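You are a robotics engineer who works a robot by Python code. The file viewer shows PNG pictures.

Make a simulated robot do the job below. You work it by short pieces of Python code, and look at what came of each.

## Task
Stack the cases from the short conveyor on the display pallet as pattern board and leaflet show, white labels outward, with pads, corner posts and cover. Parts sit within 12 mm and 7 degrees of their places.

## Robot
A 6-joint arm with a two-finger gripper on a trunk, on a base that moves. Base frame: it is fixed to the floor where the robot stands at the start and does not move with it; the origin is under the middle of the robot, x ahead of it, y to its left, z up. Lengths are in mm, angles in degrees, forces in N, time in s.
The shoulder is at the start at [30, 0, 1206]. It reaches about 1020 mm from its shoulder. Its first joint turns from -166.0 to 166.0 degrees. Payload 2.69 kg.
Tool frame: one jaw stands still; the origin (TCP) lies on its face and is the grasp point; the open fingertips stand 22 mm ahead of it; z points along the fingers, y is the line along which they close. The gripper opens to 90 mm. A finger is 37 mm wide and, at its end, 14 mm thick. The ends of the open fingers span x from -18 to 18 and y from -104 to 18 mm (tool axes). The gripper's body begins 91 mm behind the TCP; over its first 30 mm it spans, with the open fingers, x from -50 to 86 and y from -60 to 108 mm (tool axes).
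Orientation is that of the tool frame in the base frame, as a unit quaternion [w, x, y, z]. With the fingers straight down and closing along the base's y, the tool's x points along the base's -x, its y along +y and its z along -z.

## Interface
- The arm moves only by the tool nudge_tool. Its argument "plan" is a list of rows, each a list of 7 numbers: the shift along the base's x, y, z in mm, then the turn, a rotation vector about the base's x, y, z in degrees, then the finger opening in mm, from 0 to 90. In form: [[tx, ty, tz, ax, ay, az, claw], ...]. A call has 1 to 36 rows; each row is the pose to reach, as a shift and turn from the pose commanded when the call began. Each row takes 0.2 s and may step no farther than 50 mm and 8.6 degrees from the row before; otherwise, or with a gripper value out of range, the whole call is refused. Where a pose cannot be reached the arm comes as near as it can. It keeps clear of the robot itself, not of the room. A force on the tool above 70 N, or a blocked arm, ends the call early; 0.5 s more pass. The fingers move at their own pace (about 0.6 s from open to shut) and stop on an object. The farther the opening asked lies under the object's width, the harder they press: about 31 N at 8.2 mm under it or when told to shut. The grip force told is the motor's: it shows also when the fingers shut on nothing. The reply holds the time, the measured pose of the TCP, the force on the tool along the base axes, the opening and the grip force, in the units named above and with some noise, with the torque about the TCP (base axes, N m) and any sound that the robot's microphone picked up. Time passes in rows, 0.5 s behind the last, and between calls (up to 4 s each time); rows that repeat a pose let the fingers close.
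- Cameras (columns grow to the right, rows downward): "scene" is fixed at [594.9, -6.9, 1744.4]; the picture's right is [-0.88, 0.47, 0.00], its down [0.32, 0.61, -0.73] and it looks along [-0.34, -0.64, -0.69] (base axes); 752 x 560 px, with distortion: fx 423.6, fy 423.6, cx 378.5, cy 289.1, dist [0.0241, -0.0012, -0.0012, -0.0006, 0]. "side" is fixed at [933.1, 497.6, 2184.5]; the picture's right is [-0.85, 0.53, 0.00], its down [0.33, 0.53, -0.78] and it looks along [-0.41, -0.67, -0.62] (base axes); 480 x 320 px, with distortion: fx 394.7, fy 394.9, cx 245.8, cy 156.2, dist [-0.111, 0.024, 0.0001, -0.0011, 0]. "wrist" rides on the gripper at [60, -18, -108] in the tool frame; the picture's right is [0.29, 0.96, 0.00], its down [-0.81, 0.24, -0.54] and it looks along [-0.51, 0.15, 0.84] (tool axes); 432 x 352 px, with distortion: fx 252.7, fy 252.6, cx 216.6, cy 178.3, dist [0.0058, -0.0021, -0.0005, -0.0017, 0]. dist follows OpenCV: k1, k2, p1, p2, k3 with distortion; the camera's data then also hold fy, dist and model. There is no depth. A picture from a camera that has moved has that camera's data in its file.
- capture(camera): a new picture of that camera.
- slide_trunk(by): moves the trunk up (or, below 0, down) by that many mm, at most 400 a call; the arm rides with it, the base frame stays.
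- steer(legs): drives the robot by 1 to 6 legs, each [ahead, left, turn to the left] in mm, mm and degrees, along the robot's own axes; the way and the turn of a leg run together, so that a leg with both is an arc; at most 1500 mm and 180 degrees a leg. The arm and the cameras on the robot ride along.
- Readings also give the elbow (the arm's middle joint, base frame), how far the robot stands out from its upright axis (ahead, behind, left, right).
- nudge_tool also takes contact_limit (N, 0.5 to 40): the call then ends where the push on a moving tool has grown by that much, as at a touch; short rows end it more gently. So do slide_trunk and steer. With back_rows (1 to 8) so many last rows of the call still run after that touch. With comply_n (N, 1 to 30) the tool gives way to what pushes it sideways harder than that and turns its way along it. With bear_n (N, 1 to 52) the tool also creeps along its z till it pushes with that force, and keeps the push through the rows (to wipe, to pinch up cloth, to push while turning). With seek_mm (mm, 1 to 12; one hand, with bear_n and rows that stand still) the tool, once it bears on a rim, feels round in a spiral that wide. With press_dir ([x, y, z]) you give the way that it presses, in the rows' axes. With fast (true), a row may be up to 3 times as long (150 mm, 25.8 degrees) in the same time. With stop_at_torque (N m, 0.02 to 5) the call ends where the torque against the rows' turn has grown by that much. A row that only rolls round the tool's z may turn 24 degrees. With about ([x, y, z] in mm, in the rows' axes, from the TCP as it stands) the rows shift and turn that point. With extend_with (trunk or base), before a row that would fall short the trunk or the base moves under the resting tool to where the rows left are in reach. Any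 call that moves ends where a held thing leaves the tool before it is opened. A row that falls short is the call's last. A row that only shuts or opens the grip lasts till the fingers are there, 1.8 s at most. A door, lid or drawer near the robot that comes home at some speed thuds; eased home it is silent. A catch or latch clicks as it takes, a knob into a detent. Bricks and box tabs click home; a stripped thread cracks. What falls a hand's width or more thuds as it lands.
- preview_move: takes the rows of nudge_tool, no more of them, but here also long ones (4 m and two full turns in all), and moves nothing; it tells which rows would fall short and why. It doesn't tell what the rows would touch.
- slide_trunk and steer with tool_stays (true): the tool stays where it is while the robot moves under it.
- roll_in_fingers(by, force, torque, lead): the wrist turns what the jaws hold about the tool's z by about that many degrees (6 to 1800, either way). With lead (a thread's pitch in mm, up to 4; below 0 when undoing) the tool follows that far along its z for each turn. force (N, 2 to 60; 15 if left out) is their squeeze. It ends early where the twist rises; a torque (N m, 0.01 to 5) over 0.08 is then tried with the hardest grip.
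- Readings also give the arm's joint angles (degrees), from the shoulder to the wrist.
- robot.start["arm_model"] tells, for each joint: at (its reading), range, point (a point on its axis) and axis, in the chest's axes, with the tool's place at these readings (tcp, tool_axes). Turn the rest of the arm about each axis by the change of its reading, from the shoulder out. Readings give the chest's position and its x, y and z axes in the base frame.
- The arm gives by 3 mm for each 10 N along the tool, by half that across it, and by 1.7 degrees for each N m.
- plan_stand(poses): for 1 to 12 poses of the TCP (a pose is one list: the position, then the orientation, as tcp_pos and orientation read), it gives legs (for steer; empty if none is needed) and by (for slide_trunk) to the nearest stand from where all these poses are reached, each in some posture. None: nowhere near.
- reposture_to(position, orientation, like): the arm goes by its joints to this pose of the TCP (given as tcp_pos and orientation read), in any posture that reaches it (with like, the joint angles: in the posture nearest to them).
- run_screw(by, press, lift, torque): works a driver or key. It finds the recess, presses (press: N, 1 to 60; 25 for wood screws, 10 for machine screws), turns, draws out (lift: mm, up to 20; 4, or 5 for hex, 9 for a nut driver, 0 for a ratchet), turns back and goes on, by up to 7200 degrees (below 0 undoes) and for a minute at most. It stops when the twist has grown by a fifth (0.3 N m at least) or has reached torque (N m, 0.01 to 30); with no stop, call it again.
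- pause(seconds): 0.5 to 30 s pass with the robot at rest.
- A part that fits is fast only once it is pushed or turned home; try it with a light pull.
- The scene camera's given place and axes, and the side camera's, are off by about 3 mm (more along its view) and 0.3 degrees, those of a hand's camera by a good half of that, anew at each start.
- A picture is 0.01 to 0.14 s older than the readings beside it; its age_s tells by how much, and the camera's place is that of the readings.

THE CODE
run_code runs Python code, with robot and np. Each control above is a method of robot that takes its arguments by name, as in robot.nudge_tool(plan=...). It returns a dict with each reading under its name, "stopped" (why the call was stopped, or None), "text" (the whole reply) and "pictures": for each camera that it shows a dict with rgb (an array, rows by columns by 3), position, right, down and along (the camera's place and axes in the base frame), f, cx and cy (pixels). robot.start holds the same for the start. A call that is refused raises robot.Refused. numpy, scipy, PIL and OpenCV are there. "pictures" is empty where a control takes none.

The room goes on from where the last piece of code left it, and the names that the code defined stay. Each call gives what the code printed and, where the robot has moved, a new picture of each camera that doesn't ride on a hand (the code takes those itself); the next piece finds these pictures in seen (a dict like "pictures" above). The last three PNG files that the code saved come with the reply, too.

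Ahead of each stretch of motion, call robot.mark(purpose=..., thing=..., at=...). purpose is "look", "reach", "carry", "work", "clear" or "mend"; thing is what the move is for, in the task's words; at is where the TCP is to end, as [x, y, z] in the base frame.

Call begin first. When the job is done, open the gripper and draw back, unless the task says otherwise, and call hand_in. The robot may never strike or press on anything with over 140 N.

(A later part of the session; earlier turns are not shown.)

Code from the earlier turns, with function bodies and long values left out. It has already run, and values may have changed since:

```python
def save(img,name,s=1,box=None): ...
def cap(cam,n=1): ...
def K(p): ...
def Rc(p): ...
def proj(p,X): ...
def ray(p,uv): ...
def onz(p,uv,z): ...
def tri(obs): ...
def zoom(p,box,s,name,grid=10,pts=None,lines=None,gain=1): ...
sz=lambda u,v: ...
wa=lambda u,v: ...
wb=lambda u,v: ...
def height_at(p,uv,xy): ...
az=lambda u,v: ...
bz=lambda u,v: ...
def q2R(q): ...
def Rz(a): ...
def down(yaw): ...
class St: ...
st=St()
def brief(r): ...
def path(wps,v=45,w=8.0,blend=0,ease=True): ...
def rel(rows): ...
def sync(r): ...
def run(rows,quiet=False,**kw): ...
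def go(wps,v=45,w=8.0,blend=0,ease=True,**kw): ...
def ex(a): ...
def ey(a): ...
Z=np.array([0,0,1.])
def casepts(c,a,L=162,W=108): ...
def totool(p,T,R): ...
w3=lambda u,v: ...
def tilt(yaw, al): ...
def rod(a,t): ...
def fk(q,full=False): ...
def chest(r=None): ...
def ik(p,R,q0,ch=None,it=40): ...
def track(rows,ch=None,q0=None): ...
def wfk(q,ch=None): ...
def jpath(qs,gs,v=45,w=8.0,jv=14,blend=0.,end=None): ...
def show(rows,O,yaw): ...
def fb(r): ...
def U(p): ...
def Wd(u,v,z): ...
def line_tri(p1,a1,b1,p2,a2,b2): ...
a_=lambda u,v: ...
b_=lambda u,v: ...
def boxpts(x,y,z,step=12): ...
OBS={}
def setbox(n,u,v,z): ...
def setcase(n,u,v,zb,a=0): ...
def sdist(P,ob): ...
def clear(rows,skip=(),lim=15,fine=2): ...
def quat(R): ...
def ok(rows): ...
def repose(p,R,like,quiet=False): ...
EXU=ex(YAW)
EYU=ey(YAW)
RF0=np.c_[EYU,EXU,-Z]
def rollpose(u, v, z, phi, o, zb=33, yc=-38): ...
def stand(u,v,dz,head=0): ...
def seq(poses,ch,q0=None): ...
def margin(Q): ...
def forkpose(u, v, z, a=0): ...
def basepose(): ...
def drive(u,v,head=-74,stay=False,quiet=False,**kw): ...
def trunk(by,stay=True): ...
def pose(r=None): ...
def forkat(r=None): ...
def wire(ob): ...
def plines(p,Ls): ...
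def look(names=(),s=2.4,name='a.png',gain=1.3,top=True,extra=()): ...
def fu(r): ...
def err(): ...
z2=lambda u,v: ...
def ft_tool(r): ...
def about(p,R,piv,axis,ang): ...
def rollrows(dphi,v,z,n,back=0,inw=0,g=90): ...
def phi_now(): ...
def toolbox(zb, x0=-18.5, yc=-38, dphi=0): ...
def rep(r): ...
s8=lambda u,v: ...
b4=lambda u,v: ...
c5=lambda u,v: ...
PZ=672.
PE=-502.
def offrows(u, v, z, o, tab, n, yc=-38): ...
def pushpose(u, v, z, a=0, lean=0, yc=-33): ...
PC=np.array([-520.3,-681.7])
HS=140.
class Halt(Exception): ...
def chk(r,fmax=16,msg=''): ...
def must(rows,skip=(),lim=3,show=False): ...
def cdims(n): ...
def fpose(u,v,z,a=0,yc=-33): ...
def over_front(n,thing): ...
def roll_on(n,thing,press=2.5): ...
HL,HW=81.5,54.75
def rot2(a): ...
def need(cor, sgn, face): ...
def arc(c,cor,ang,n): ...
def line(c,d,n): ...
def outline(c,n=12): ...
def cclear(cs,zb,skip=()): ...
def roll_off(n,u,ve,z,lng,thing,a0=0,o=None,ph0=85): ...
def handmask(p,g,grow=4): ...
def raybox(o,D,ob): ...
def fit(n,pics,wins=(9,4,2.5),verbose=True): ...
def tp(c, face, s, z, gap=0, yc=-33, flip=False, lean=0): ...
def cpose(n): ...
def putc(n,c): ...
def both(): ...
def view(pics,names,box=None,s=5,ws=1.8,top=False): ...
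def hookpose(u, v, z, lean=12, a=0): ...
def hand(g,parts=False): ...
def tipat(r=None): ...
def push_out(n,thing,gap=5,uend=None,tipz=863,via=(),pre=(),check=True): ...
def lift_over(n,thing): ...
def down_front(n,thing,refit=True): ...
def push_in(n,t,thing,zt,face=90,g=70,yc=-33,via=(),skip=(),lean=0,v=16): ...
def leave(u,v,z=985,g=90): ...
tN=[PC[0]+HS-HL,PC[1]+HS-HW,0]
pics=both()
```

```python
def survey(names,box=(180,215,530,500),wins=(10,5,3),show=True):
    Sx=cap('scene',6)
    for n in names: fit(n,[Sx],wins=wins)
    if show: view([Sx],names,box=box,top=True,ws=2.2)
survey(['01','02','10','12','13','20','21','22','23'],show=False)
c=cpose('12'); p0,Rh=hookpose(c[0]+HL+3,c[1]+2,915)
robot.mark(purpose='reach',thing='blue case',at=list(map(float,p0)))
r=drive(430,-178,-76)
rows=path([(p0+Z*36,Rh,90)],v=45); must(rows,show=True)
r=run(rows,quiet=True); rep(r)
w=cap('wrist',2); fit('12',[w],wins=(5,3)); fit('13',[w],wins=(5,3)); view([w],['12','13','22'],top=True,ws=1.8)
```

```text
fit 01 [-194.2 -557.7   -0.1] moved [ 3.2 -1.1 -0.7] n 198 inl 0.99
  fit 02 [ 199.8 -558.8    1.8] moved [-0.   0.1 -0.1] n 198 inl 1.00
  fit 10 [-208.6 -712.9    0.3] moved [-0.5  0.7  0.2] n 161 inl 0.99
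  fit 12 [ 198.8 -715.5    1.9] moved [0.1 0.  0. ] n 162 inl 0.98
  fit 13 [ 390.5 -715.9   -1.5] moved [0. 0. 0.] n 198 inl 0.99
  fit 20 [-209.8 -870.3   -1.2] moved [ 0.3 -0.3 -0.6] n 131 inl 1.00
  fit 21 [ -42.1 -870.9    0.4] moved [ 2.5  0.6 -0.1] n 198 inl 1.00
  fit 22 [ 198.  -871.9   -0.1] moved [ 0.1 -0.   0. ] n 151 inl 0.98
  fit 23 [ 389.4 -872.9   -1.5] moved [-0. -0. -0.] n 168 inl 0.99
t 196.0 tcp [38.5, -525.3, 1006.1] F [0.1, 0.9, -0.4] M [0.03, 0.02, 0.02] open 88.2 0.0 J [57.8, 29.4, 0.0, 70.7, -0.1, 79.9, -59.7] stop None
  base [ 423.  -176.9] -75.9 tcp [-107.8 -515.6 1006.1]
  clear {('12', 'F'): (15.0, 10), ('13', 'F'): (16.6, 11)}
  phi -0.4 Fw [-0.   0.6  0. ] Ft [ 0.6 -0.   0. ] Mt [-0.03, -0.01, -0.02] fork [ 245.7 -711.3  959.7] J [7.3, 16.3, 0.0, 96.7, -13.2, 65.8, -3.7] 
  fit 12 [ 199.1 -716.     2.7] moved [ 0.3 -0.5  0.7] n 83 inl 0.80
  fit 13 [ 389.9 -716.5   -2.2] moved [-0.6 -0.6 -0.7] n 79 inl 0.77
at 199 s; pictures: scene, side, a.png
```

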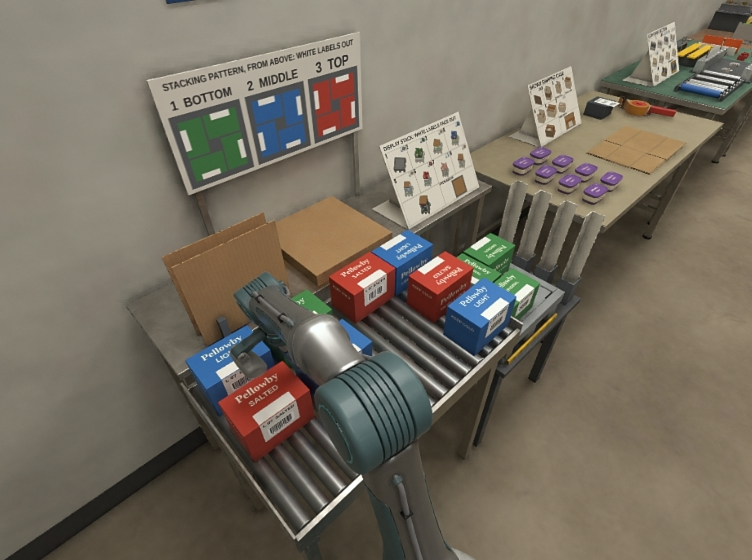

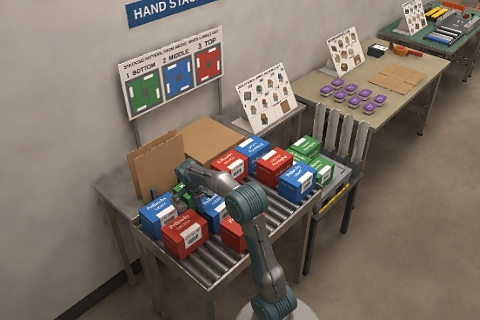

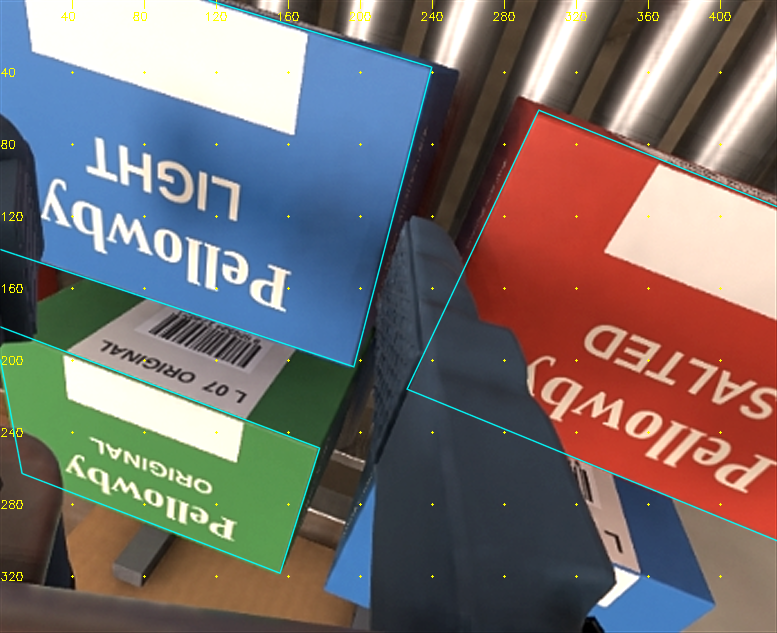

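```python
def hook_push(n,uend,thing,gap=3.0):
    c=cpose(n); p0,Rh=hookpose(c[0]+HL+gap,c[1]+1.5,915); e=err(); e[2]=0
    rows=path([(p0+e+Z*20,Rh,90),(p0+e,Rh,90)],v=20); must(rows,lim=1)
    r=run(rows,quiet=True); chk(r,3,'dip')
    p1,_=hookpose(uend+HL,c[1]+1.5,915)
    robot.mark(purpose='carry',thing=thing,at=list(map(float,p1)))
    rows=path([(p1,Rh,90)],v=24); must(rows,skip=[n])
    r=run(rows,quiet=True); rep(r); putc(n,[tipat()[0]-HL,c[1],0])
hook_push('12',-38,'blue case')
```

```text
phi 0.1 Fw [ 3.  -1.   0.6] Ft [-1.   2.9 -1.2] Mt [-0.1, 0.03, 0.0] fork [   5.4 -712.   923.3] J [30.8, 29.7, 0.0, 81.6, -11.1, 62.4, -28.1]
at 203 s; pictures: scene, side
```

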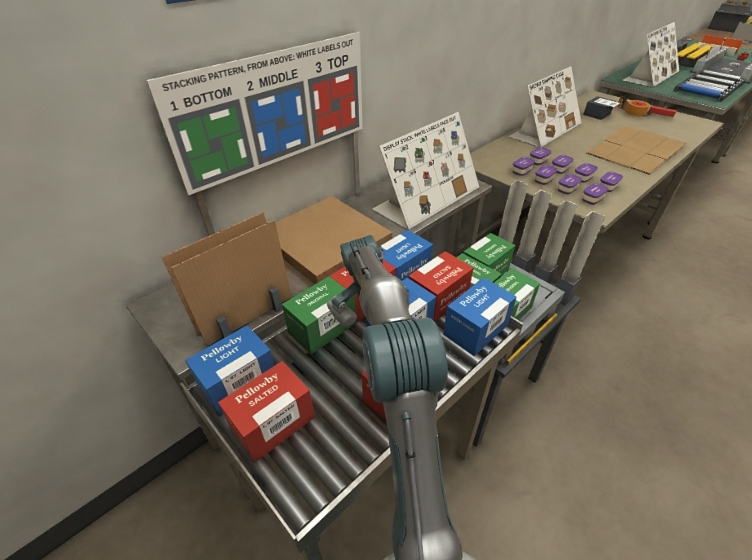

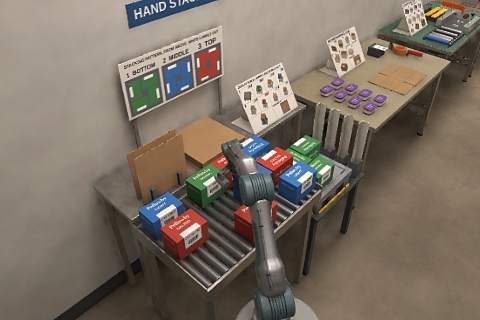

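```python
Dx=cap('side',6); Sx=cap('scene',6)
putc('22',[120,-871.5,0]); fit('22',[Sx],wins=(12,5,3))
print(U(onz(Dx,[(234.5,214),(250,229)],935)),U(onz(Sx,(362,382),935)))
u02=U(onz(Sx,(362,382),935))[0,0]-HL; putc('02',[u02,-558.8,0]); fit('02',[Sx],wins=(8,4))
c=cpose('02'); p0,Rh=hookpose(c[0]+HL+12,c[1]+2,915)
robot.mark(purpose='reach',thing='red case',at=list(map(float,p0)))
rows=path([(st.p+EXU*5+Z*42,st.R,90),(p0+Z*42,Rh,90)],v=45,blend=0.4); must(rows,show=True,lim=1)
r=run(rows,quiet=True)
w=cap('wrist',2); fit('02',[w],wins=(12,5,3)); view([w],['02','12','22'],top=True,ws=1.8)
```

```text
fit 22 [ 119.8 -870.7   -0. ] moved [-0.2  0.8 -0. ] n 135 inl 0.99
[[ 196.3 -602.6  935. ]
 [ 214.9 -496.7  935. ]] [[ 212.9 -592.3  935. ]]
  fit 02 too few edges
  clear {('12', 'F'): (1.7, 0), ('12', 'M'): (19.3, 0), ('02', 'F'): (18.9, 5)}
  fit 02 [ 134.5 -556.9    1.9] moved [3.1 1.9 1.9] n 78 inl 0.63
at 205 s; pictures: scene, side, a.png
```

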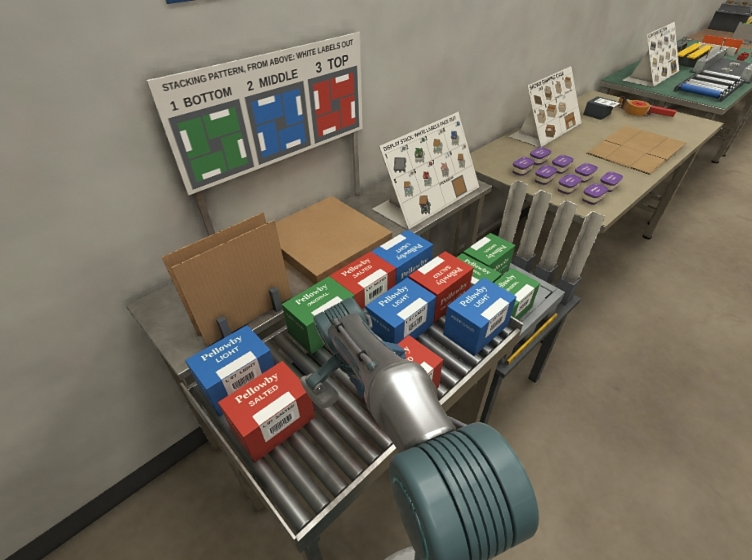

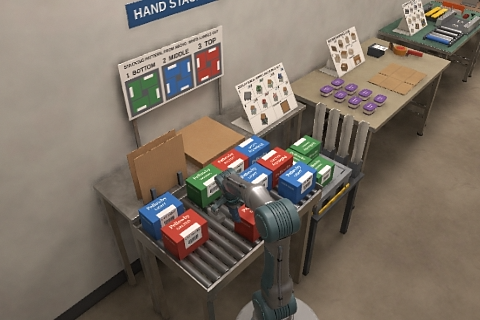

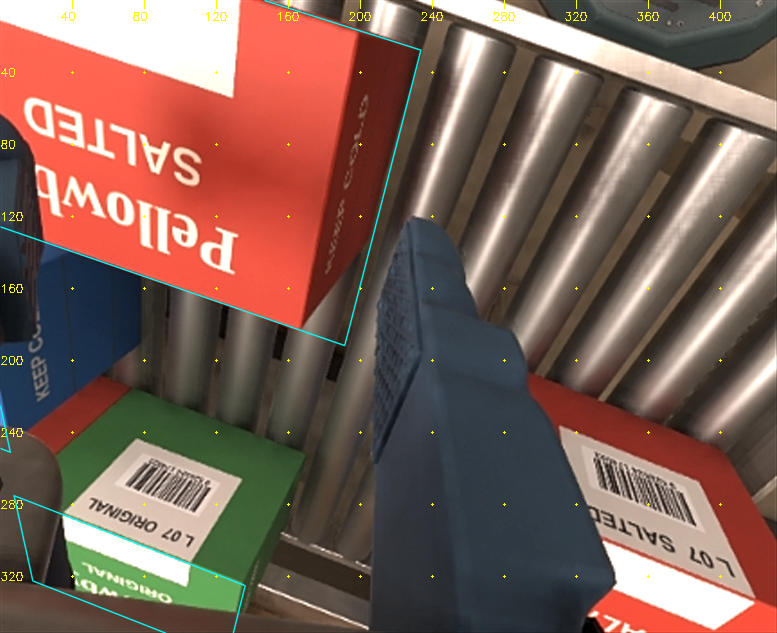

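```python
print(U(onz(w,(301/1.8,327/1.8),935)))
putc('02',[117,-557.5,1.9]); fit('02',[w],wins=(5,3))
c=cpose('02'); st_e=err()
p0,Rh=hookpose(c[0]+HL+4,c[1]+1.5,915); p1,_=hookpose(-27+HL,c[1]+1.5,915)
robot.mark(purpose='carry',thing='red case',at=list(map(float,p1)))
rows=path([(p0+EXU*6+Z*6,Rh,90),(p0-EXU*8,Rh,90),(p1,Rh,90)],v=24,blend=0.3); must(rows,skip=['02'])
r=run(rows,quiet=True); rep(r); putc('02',[tipat()[0]-HL,c[1],0])
# the last green case: pads, rack and table behind the back row
Sx=cap('scene',6); fit('22',[Sx],wins=(6,3))
zoom(Sx,(150,200,340,370),5.5,'a.png',20,gain=1.3)
```

```text
[[ 198.4 -607.8  935. ]]
  fit 02 [ 115.2 -557.2    1.6] moved [-1.8  0.3 -0.3] n 116 inl 0.91
  phi 0.1 Fw [ 5.2 -0.3  2.4] Ft [-0.4  4.6 -3.4] Mt [-0.11, 0.01, 0.06] fork [  16.7 -555.3  924.8] J [40.1, 12.2, 0.0, 108.1, -11.0, 52.1, -35.7] 
  fit 22 [ 119.4 -871.1   -0.2] moved [-0.4 -0.4 -0.1] n 198 inl 0.99
at 207 s; pictures: scene, side, a.png
```

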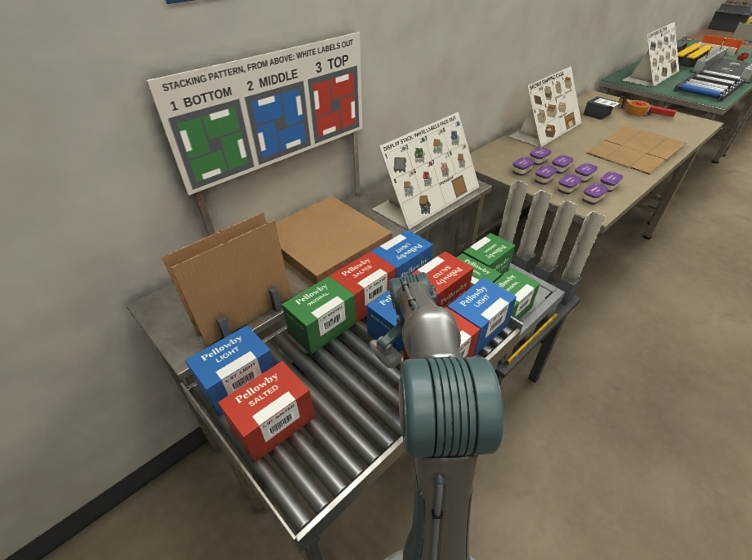

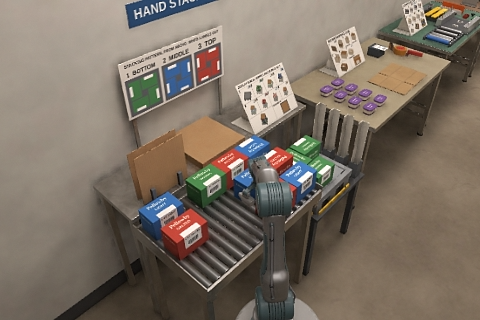

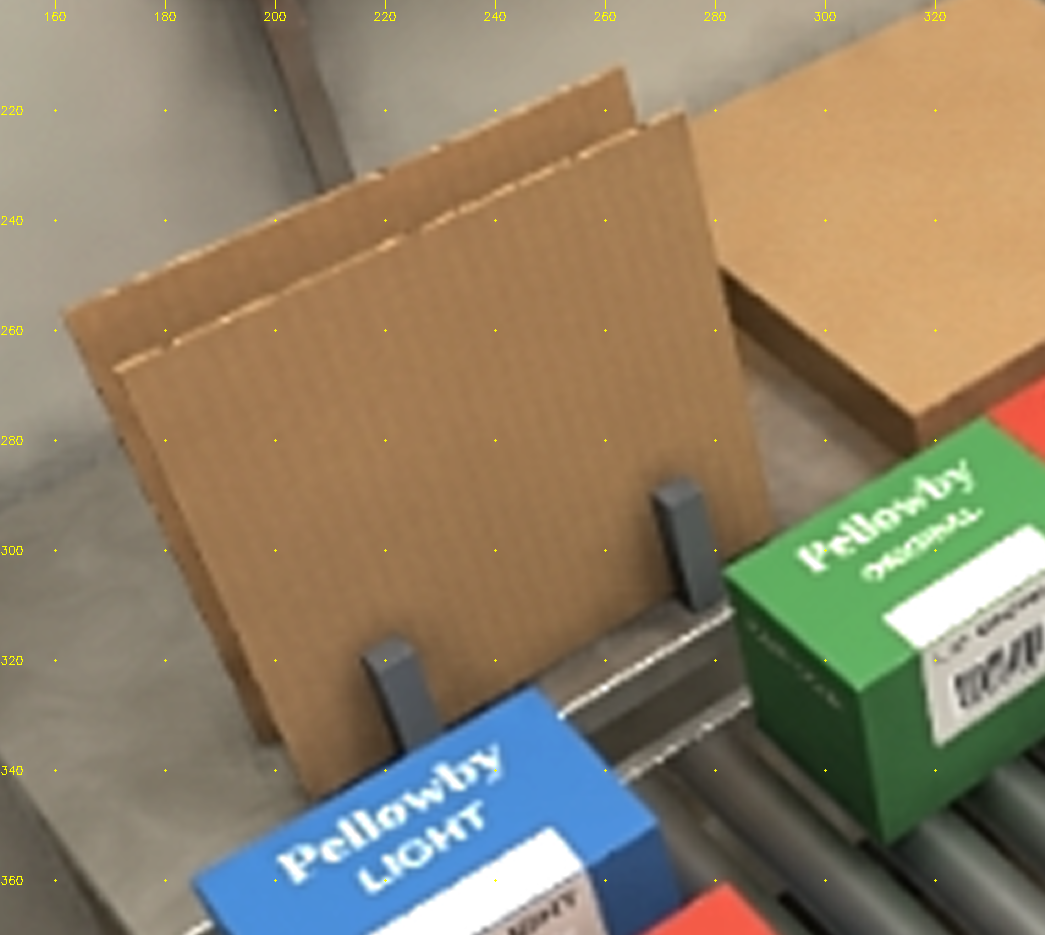

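```python
p5=lambda u,v:(150+u/5.5,200+v/5.5)
TZ=858.
b=U(onz(Sx,[p5(312,800),p5(668,597),p5(258,745),p5(697,612),p5(722,600),p5(560,714)],TZ)); print(b)
def onv(p,uv,v):
    d=ray(p,uv)[0]; o=U(p['position']); d=U(d); return o+d*(v-o[1])/d[1]
print('front pad top',onv(Sx,p5(115,372),b[0,1]),onv(Sx,p5(685,111),b[0,1]))
print('rear pad top',onv(Sx,p5(63,315),b[2,1]),onv(Sx,p5(623,67),b[2,1]))
print('peg',onv(Sx,p5(668,500),b[3,1]),onv(Sx,p5(698,487),b[3,1]),onv(Sx,p5(385,665),b[3,1]))
print('cover',U(onz(Sx,[p5(917,445)],TZ)),height_at(Sx,p5(915,413),onz(Sx,[p5(917,452)],TZ)[0,:2]))
```

```text
[[  397.  -1005.1   858. ]
 [  197.  -1001.2   858. ]
 [  399.1 -1055.6   858. ]
 [  192.3  -981.4   858. ]
 [  177.9  -979.6   858. ]
 [  281.7  -969.8   858. ]]
front pad top [  399.8 -1005.1  1131.4] [  129.1 -1005.1  1129.5]
rear pad top [  398.9 -1055.6  1130.7] [  129.6 -1055.6  1129.8]
peg [ 193.4 -981.4  939.8] [ 176.1 -981.4  937.4] [ 349.2 -981.4  936.9]
cover [[   28.9 -1004.3   858. ]] [ 305.1 -951.5  887. ]
at 207 s; pictures: none, as the robot has not moved
```

```python
setbox('pad1',(129,400),(-1007,-1002),(858,1131)); setbox('pad2',(129,400),(-1058,-1053),(858,1131))
setbox('peg1',(172,196),(-1002,-979),(858,940)); setbox('peg2',(332,356),(-1002,-979),(858,940)); setbox('cover',(-292,31),(-1325,-1002),(858,890))
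def leanpose(u,vb,depth,lean,a=0,yc=-33,ztop=935):
    # camera side of the fork on the case's back top edge at (u,vb), tips 'depth' under the top
    R=Rz(a)@rod(-EXU,np.radians(lean))@RF0; return Wd(u,vb,ztop)-R@np.array([19.5,yc,22-depth]),R
c=cpose('22'); vb=c[1]-HW
pa,Ra=leanpose(c[0],vb-4,32,16)
robot.mark(purpose='reach',thing='green case',at=list(map(float,pa)))
r=go([(st.p+EXU*6+Z*50,st.R,90)],quiet=True)
r=drive(300,-180,-76)
ph=pa-Ra[:,2]*52
rows=path([(ph+EYU*60+Z*15,Ra,70),(ph,Ra,70)],v=45,blend=0.6); must(rows,show=True,lim=6); print(margin(track(rows)))
r=run(rows,quiet=True); rep(r)
w=cap('wrist',2); fit('22',[w],wins=(5,3)); view([w],['22','pad1','peg1','cover','table'],top=False,ws=2.2)
```

```text
t 209.5 tcp [102.7, -552.3, 989.7] F [0.7, 0.1, -0.1] M [0.01, 0.03, 0.02] open 88.2 0.0 J [39.0, 8.6, 0.0, 104.5, -10.5, 59.1, -36.1] stop None
  base [ 297.7 -176.1] -75.9 tcp [ -53.5 -559.2  989.7]
  clear {('22', 'F'): (19.6, 11)}
(43, 3, 59, 0)
  phi 15.8 Fw [ 0.1 -0.1 -0.3] Ft [-0.   0.1  0.3] Mt [-0.01, 0.01, -0.01] fork [ 115.7 -942.2  956.2] J [10.6, 41.4, 0.0, 55.6, 3.8, 67.5, -13.6] 
  fit 22 [ 118.  -874.    -0.2] moved [-1.4 -3.   0. ] n 34 inl 0.79
at 212 s; pictures: scene, side, a.png
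```

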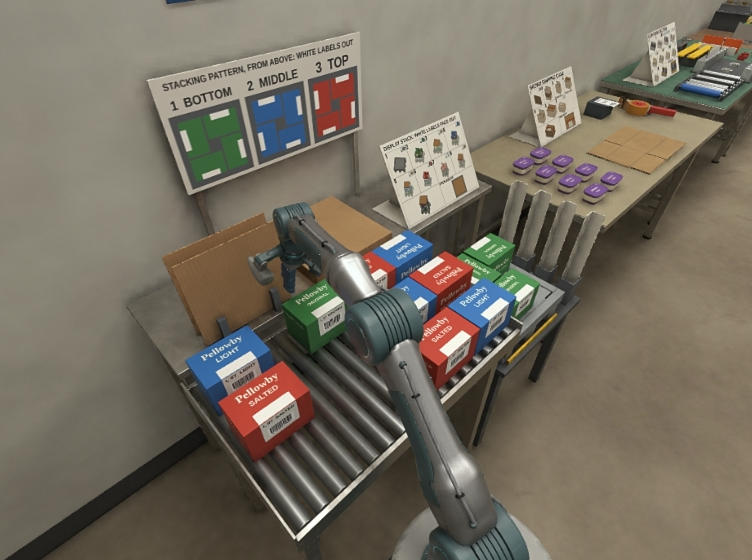

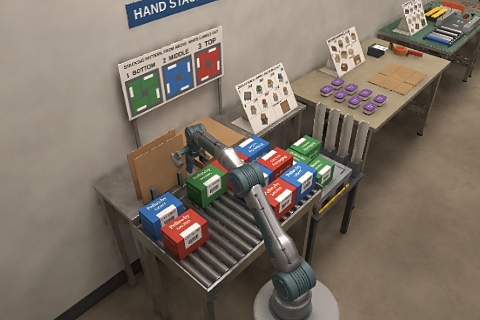

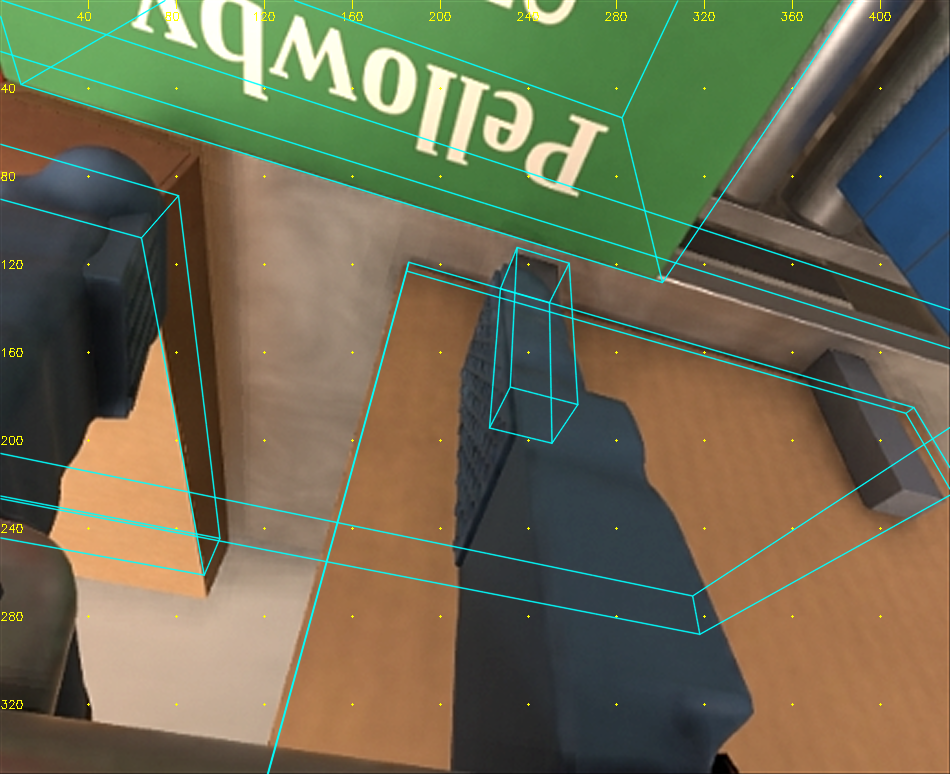

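```python
setbox('cover',(-290,37),(-1320,-988),(858,895))
c=cpose('22'); vb=c[1]-HW+1; e=err(); e[2]=0
pa,Ra=leanpose(c[0]-10,vb-4,30,16)
rows=path([(pa+e,Ra,70)],v=25); must(rows,show=True,lim=1.5)
r=run(rows,quiet=True); chk(r,3)
robot.mark(purpose='carry',thing='green case',at=list(map(float,leanpose(190,-670-HW,66,0)[0])))
rows=path([(*leanpose(c[0]-10+18,-830-HW,32,16),70),(*leanpose(165,-740-HW,50,8),70),(*leanpose(190,-668-HW,66,0),70)],v=20,blend=0.6); must(rows,skip=['22'],show=True)
r=run(rows,quiet=True); rep(r); putc('22',[195,-668,0])
pics=both()
def mfit(n,pics,offs=((0,0),(-12,0),(12,0),(0,10),(0,-10)),wins=(8,4,2.5)):
    o0=OBS[n]; best=None
    import io,contextlib
    for du,dv in offs:
        OBS[n]=(o0[0]+[du,dv,0],o0[1],o0[2]); f=io.StringIO()
        with contextlib.redirect_stdout(f): x=fit(n,pics,wins)
        if x is None: continue
        t=f.getvalue().split(); sc=int(t[-3])*float(t[-1])
        if best is None or sc>best[0]: best=(sc,OBS[n],x,t[-3:])
    OBS[n]=best[1] if best else o0
    print('  mfit',n,best[2] if best else None,'moved',(best[2]-[o0[0][0],o0[0][1],o0[2]]) if best else '',best[3] if best else '')
mfit('22',pics); view(pics,['22'],top=True)
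```

```text
clear {('22', 'F'): (4.2, 1), ('22', 'M'): (4.3, 1), ('peg1', 'F'): (15.0, 1), ('21', 'M'): (11.9, 1)}
  clear {('peg1', 'F'): (16.8, 0), ('21', 'M'): (8.4, 1), ('13', 'blob'): (19.0, 13)}
  phi 0.0 Fw [ -0.6 -13.4  35.2] Ft [-13.4  -0.6 -35.2] Mt [-0.0, 0.51, -0.1] fork [ 184.3 -748.3  882.3] J [6.4, 23.3, 0.0, 96.4, 0.2, 60.2, -8.5] 
  mfit 22 [ 188.8 -674.6   -1.8] moved [-6.2 -6.6 -1.8] ['129', 'inl', '0.92']
at 217 s; pictures: scene, side, a.png
```

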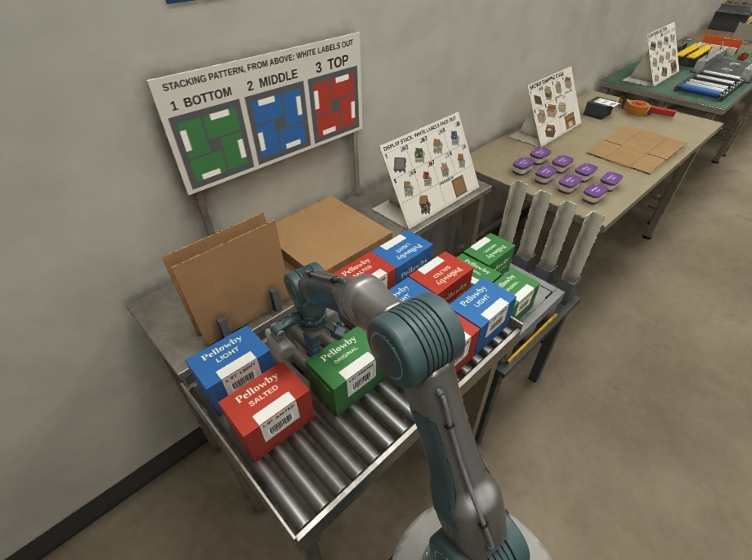

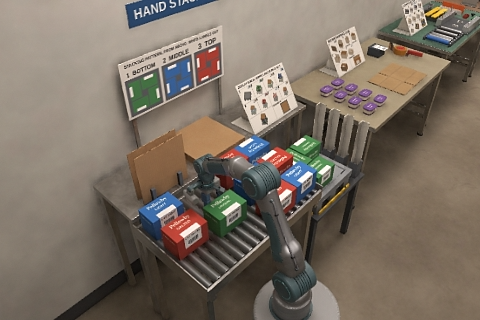

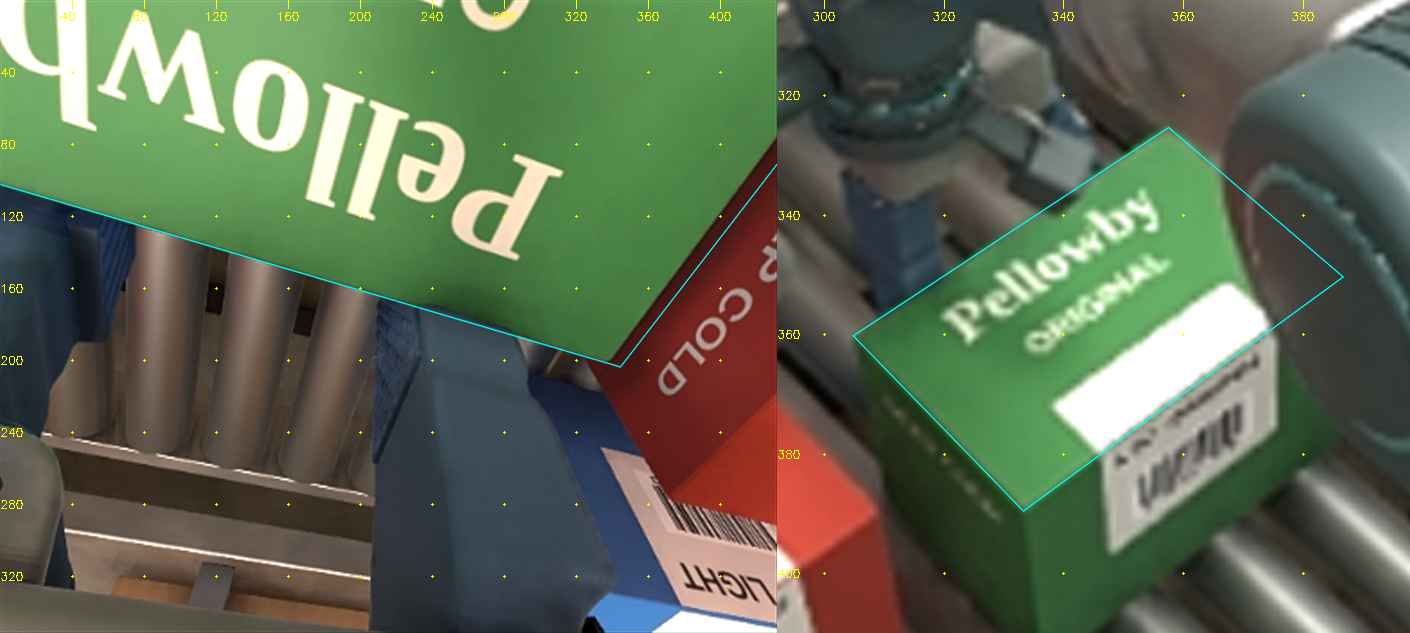

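```python
sync(st.last)
c0=cpose('22'); zt=868
r=run([(st.p+Z*16-EYU*0,st.R,70),(st.p+Z*14-EYU*12,st.R,70)],quiet=True); rep(r); sync(r)
T=lambda c,gap=0,s=27:(*tp(c,270,s,zt,gap,flip=True),70)
rows=path([T(c0,7,15),T(c0,2,25)],v=20); must(rows,lim=0.5,show=True)
r=run(rows,quiet=True); chk(r,4)
c1=np.array([196,-660,0]); s1=line(c0,c1,2)+arc(c1,(-106,33),45,9); print(cclear(s1,822,skip=['22']))
rows=[T(c,0,25) for c in s1]; must(rows,skip=['22'],show=True)
robot.mark(purpose='carry',thing='green case',at=list(map(float,rows[-1][0])))
r=run(rows,quiet=True); rep(r); putc('22',s1[-1])
pics=both(); mfit('22',pics); view(pics,['22'],top=True)
```

```text
phi 0.0 Fw [ 0.3 -0.5  0.7] Ft [-0.5  0.3 -0.7] Mt [0.0, 0.02, -0.01] fork [ 183.2 -756.6  881.3] J [6.2, 24.3, 0.0, 95.0, 0.2, 60.6, -8.0] 
  clear {('22', 'F'): (3.8, 3), ('22', 'M'): (3.7, 3), ('13', 'blob'): (18.0, 2)}
{'13': 16.5, '02': 38.0}
  clear {('13', 'blob'): (18.0, 0), ('13', 'F'): (-1.1, 6)}
every row is in reach {('13', 'F'): (-1.1, 6)}
Traceback (most recent call last):
  File "code73", line 9, in <module>
    rows=[T(c,0,25) for c in s1]; must(rows,skip=['22'],show=True)
                                  ~~~~^^^^^^^^^^^^^^^^^^^^^^^^^^^^
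  File "code52", line 9, in must
    if not t.startswith('every') or bad: print(t,bad); raise Halt('path')
                                                       ^^^^^^^^^^^^^^^^^^
Halt: path
at 221 s; pictures: scene, side
```

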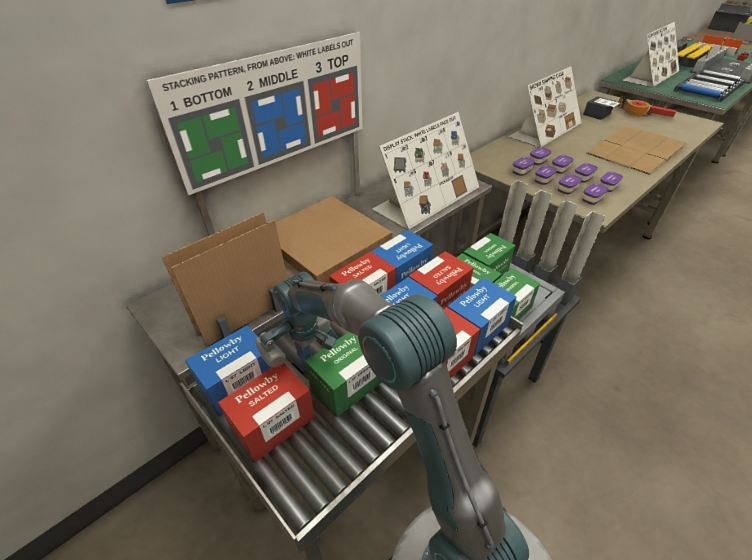

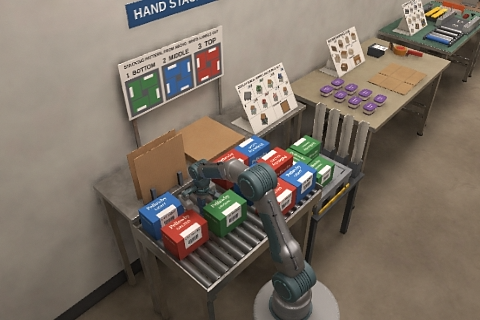

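```python
c1=np.array([187,-660,0]); s1=line(c0,c1,2)+arc(c1,(-101,34),45,9); print(cclear(s1,822,skip=['22']),arc(s1[-1],(-101,34),45,1))
rows=[T(c,0,25) for c in s1]; must(rows,skip=['22'],show=True)
robot.mark(purpose='carry',thing='green case',at=list(map(float,rows[-1][0])))
r=run(rows,quiet=True); rep(r); putc('22',s1[-1])
pics=both(); mfit('22',pics); view(pics,['22'],top=True)
```

```text
{'13': 25.0, '02': 31.2} [array([ 120., -525.,   90.])]
  clear {('13', 'blob'): (18.0, 0), ('13', 'F'): (6.9, 6)}
  phi 0.1 Fw [ 2.2 -1.5  0.4] Ft [-2.6  0.5 -0.4] Mt [0.04, 0.0, -0.17] fork [ 251.4 -616.2  869.1] J [1.2, 3.7, 0.0, 126.5, -0.4, 49.6, -48.4] 
  mfit 22 [ 177.5 -581.4   43.7] moved [-4.  -2.8 -1.3] ['74', 'inl', '0.86']
at 226 s; pictures: scene, side, a.png
```

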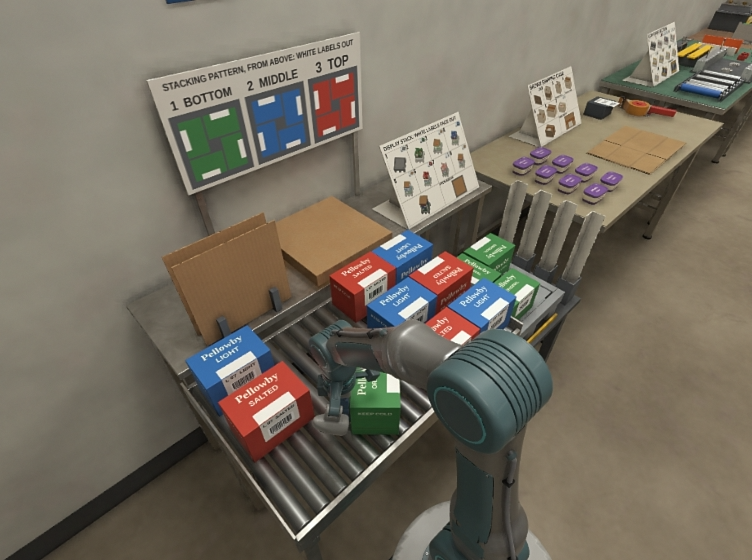

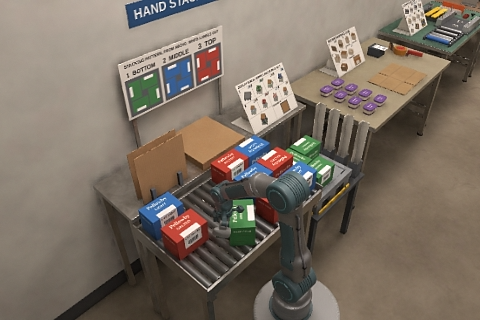

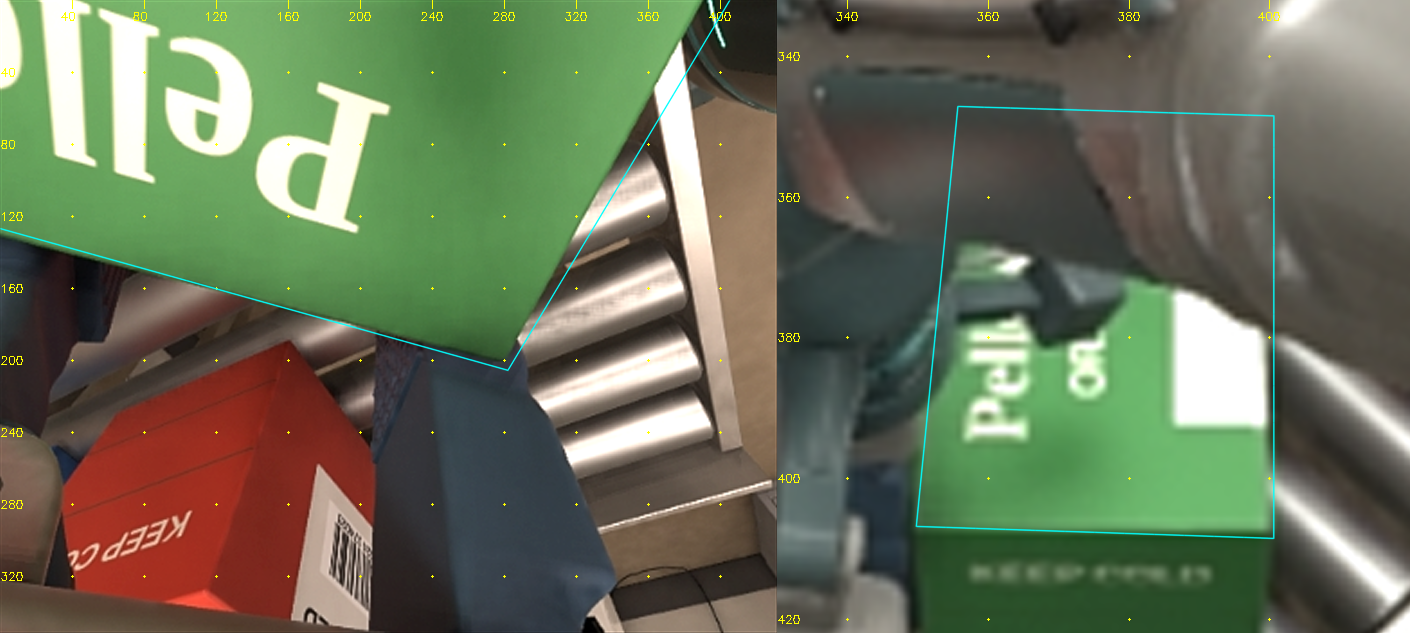

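```python
s2=arc(s1[-1],(-101,36),45,9); print(s2[-1],cclear(s2,822,skip=['22']))
rows=[T(c,0,25) for c in s2]; must(rows,skip=['22'],show=True); print(margin(track(rows)))
robot.mark(purpose='carry',thing='green case',at=list(map(float,rows[-1][0])))
r=run(rows,quiet=True); rep(r); putc('22',s2[-1]+[0,-3,0])
w=cap('wrist',2); Dx=cap('scene',3); mfit('22',[w,Dx]); view([w,Dx],['22'],top=True)
```

```text
[ 120.6 -523.6   90. ] {'02': 11.9}
  clear {}
(6, 3, 49, 0)
  phi 0.1 Fw [3.4 0.2 1.1] Ft [-3.4  0.1 -1.1] Mt [0.06, 0.18, -0.14] fork [ 196.4 -501.6  869.1] J [20.4, -10.6, 0.0, 141.6, 0.1, 48.8, -113.2] 
  mfit 22 [ 135.6 -529.3   95.1] moved [15.  -2.7  5.1] ['50', 'inl', '0.72']
at 228 s; pictures: scene, side, a.png
```

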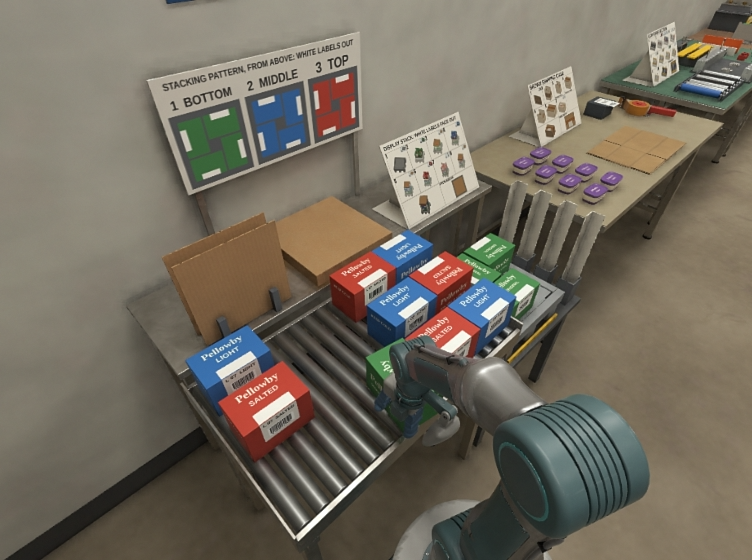

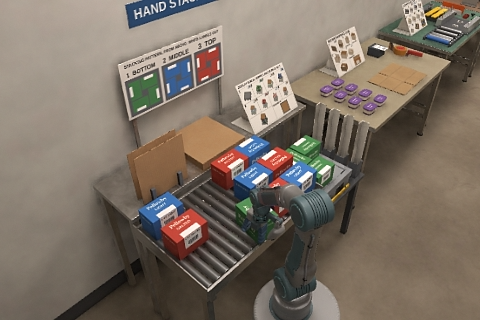

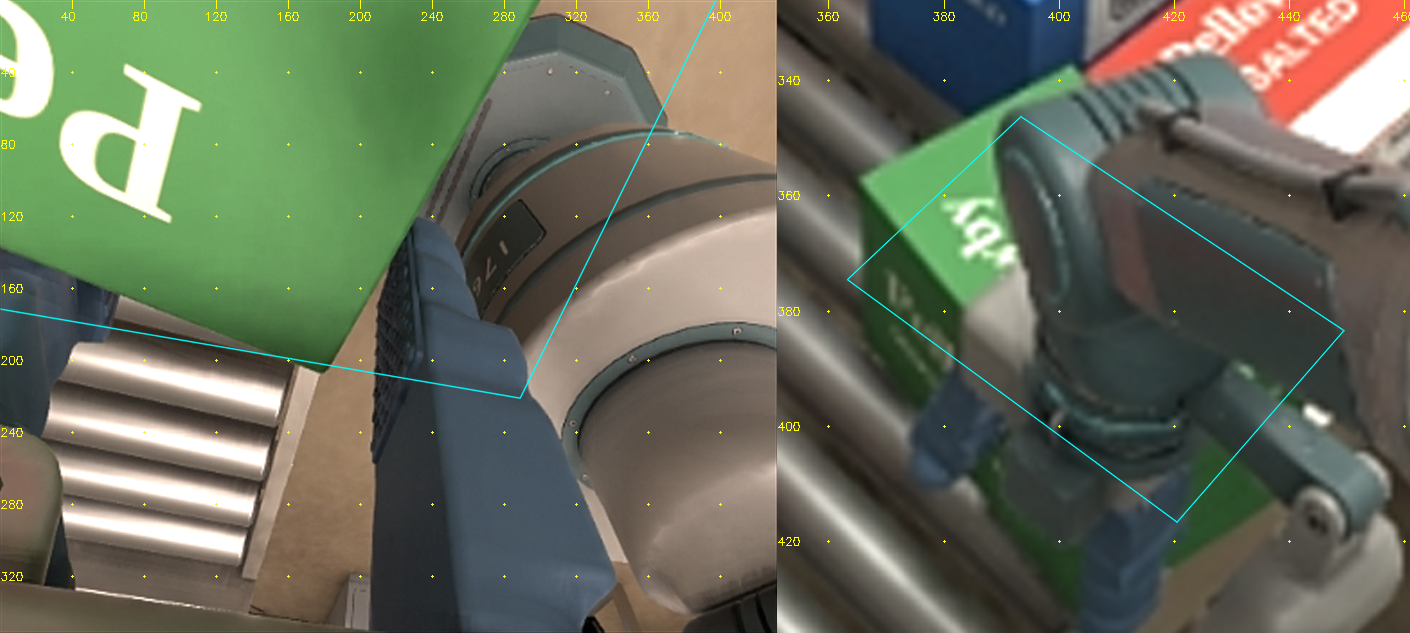

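```python
P=np.vstack([U(onz(w,[(322/1.8,372/1.8),(0,248/1.8),(535/1.8,0)],935)),U(onz(Dx,[(366,357),(402.5,337.5)],935))]); print(P)
a=np.degrees(np.arctan2(*(P[0]-P[3])[1::-1])); cc=(P[0]+P[4])/2; print(a,cc)
putc('22',[cc[0],cc[1],a]); fit('22',[w,Dx],wins=(5,3)); fit('02',[Dx],wins=(6,3)); fit('12',[Dx],wins=(6,3)); view([w,Dx],['22','02','12'],top=True)
```

```text
[[ 187.7 -479.2  935. ]
 [ 179.1 -530.1  935. ]
 [ 127.8 -468.2  935. ]
 [ 158.6 -637.5  935. ]
 [  52.6 -618.5  935. ]]
79.59129028526695 [ 120.1 -548.9  935. ]
  fit 22 [ 120.3 -549.1   79.9] moved [ 0.1 -0.2  0.3] n 38 inl 0.82
  fit 02 [ -32.  -557.3    0.1] moved [-4.5 -0.1  0.1] n 28 inl 1.00
  fit 12 [ -41.9 -711.     0. ] moved [-3.   5.1  0. ] n 119 inl 0.99
at 228 s; pictures: a.png
```

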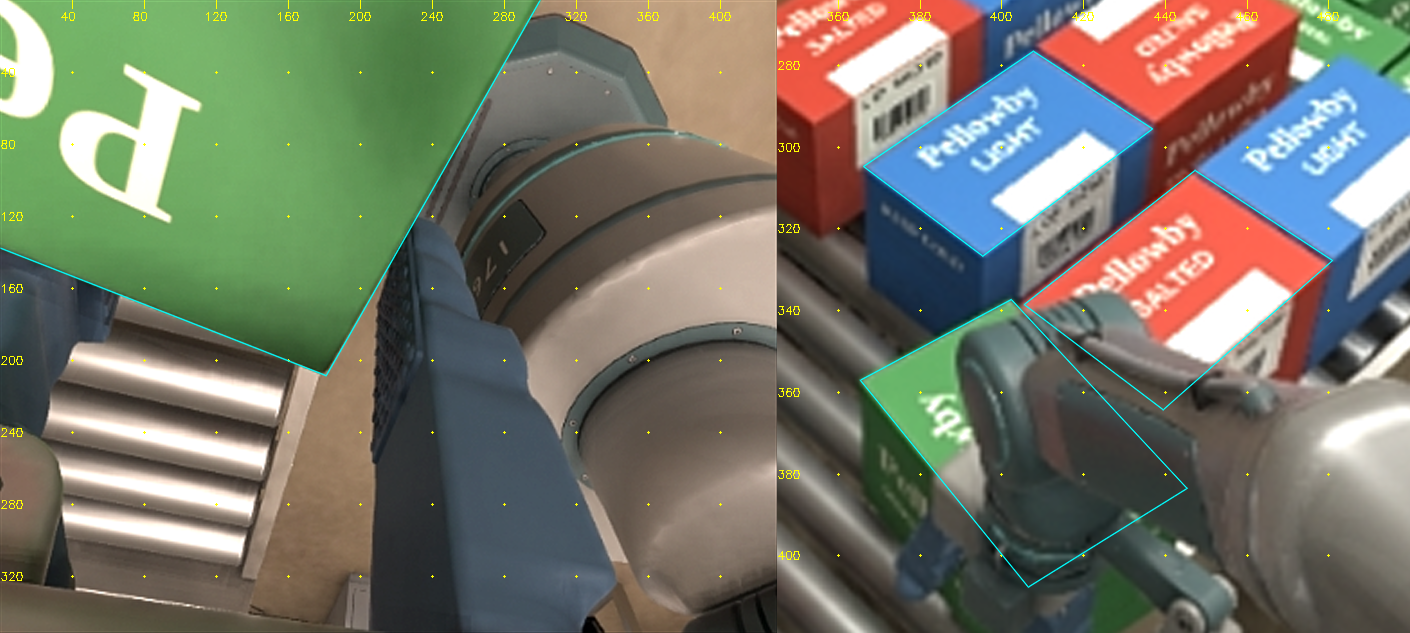

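```python
def end_push(n,face,thing,sgn,cor=(55,135),zt=868,g=58,yc=-28,vend=-504.5,uend=None):
    c=cpose(n); tgt=90*np.round(c[2]/90); da=tgt-c[2]; T=lambda c,gap=0:(*tp(c,face,0,zt,gap,yc,flip=True),g)
    k=1 if face==180 else -1
    s=arc(c,(cor[0]*k,cor[1]*k*np.sign(da)),da,max(1,int(abs(da)/4))) if abs(da)>1 else [c]
    e=np.array([s[-1][0] if uend is None else uend,vend,tgt]); print('  after turn',s[-1]); assert s[-1][1]<vend-3
    s=s+line(s[-1],e,max(2,int(np.linalg.norm(e-s[-1])/12)))
    pa,Ra,_=T(c,6); up=st.p+Z*(960+22-st.p[2])-st.R[:,0]*5
    rows=path([(up,st.R,st.g),(pa+Z*92,Ra,g),(pa,Ra,g)],v=40,w=8.3,blend=0.45); must(rows,lim=1.5,show=True)
    r2=[T(c,0)]+[T(x) for x in s]; must(rows+r2,skip=[n]); print(cclear(s,822,skip=[n]))
    robot.mark(purpose='reach',thing=thing,at=list(map(float,pa)))
    r=run(rows,quiet=True); chk(r,4,'behind')
    robot.mark(purpose='carry',thing=thing,at=list(map(float,r2[-1][0])))
    r=run(r2,quiet=True); rep(r); chk(r,9); putc(n,e)
end_push('22',180,'green case',1)
lift_over('22','green case')
w=cap('wrist',2); mfit('22',[w]); view([w],['22'],ws=2)
```

```text
after turn [ 132.  -526.3   90. ]
  clear {('22', 'F'): (7.0, 16), ('22', 'M'): (-2.5, 0), ('12', 'M'): (3.4, 18), ('02', 'M'): (15.1, 16)}
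{'02': 15.6}
  phi 0.0 Fw [-0.1 -4.2  0.4] Ft [-4.2 -0.1 -0.4] Mt [0.06, 0.04, -0.12] fork [ 121.5 -604.7  868.4] J [17.2, 8.6, 0.0, 120.3, -0.4, 50.7, -19.3] 
  mfit 22 [ 130.4 -505.3   89.7] moved [-1.6 -0.8 -0.3] ['99', 'inl', '0.99']
at 236 s; pictures: scene, side, a.png
```

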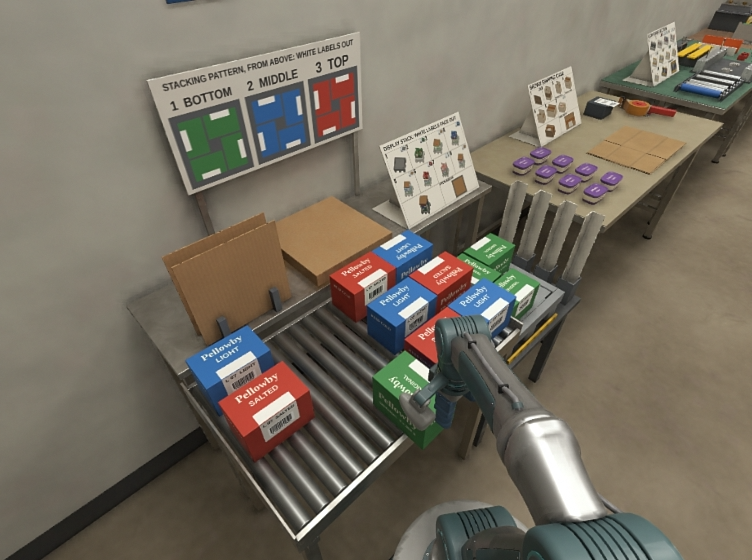

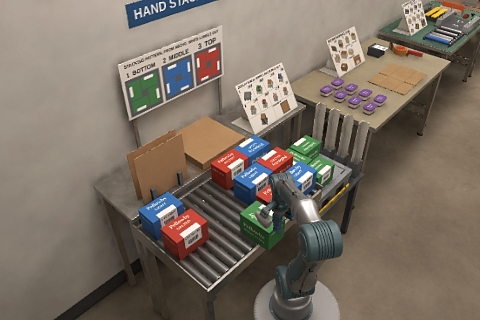

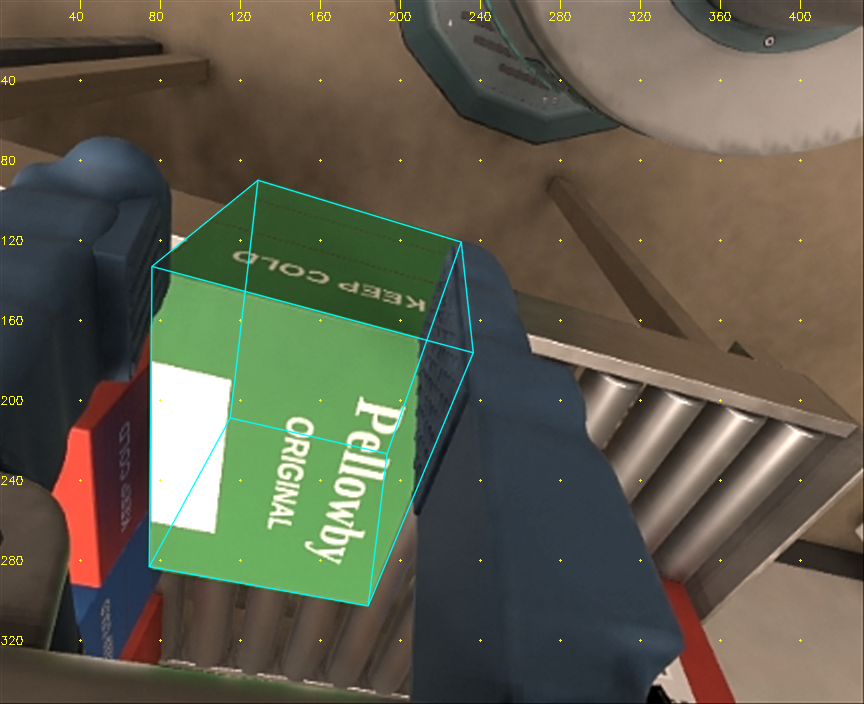

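```python
r=drive(680,-170,-76)
down_front('22','green case'); roll_on('22','green case')
W19=look([],extra=toolbox(30,-18.5),s=1.6)
```

```text
t 238.3 tcp [625.9, -226.6, 979.8] F [-0.2, 0.0, 0.5] M [0.01, 0.02, 0.01] open 65.7 0.1 J [33.9, -24.4, 0.0, 136.7, -0.3, 67.5, -35.8] stop None
  base [ 676.  -169.8] -75.6 tcp [ 539.2 -390.3  979.8]
  phi -0.0 Fw [0.5 0.3 0. ] Ft [ 0.3  0.5 -0. ] Mt [-0.03, 0.0, -0.03] fork [ 122.3 -401.5  827.4] J [67.1, 27.6, 0.0, 99.0, -0.1, 53.1, -69.1] stopped in row 6: the force on the tool changed by as much as was asked; the commanded pose now lies on the row's line, as far along as the tool got
  phi 39.5 Fw [-1.3  7.1 -2.4] Ft [ 7.  -1.3 -2.7] Mt [0.03, -0.14, 0.12] fork [ 120.4 -410.6  775.9] J [83.4, 33.6, 0.0, 109.6, 56.6, 49.4, -128.2] 
  phi 88.4 Fw [  0.4  -0.5 -10.1] Ft [10.1  0.2  0.8] Mt [-0.04, -0.29, 0.34] fork [ 120.5 -389.   756.4] J [96.5, 59.2, 0.0, 103.6, 81.7, 90.9, -162.5] 
  weight 10.1 CoM y,z -34.0 -28.0
at 248 s; pictures: scene, side, a.png
```

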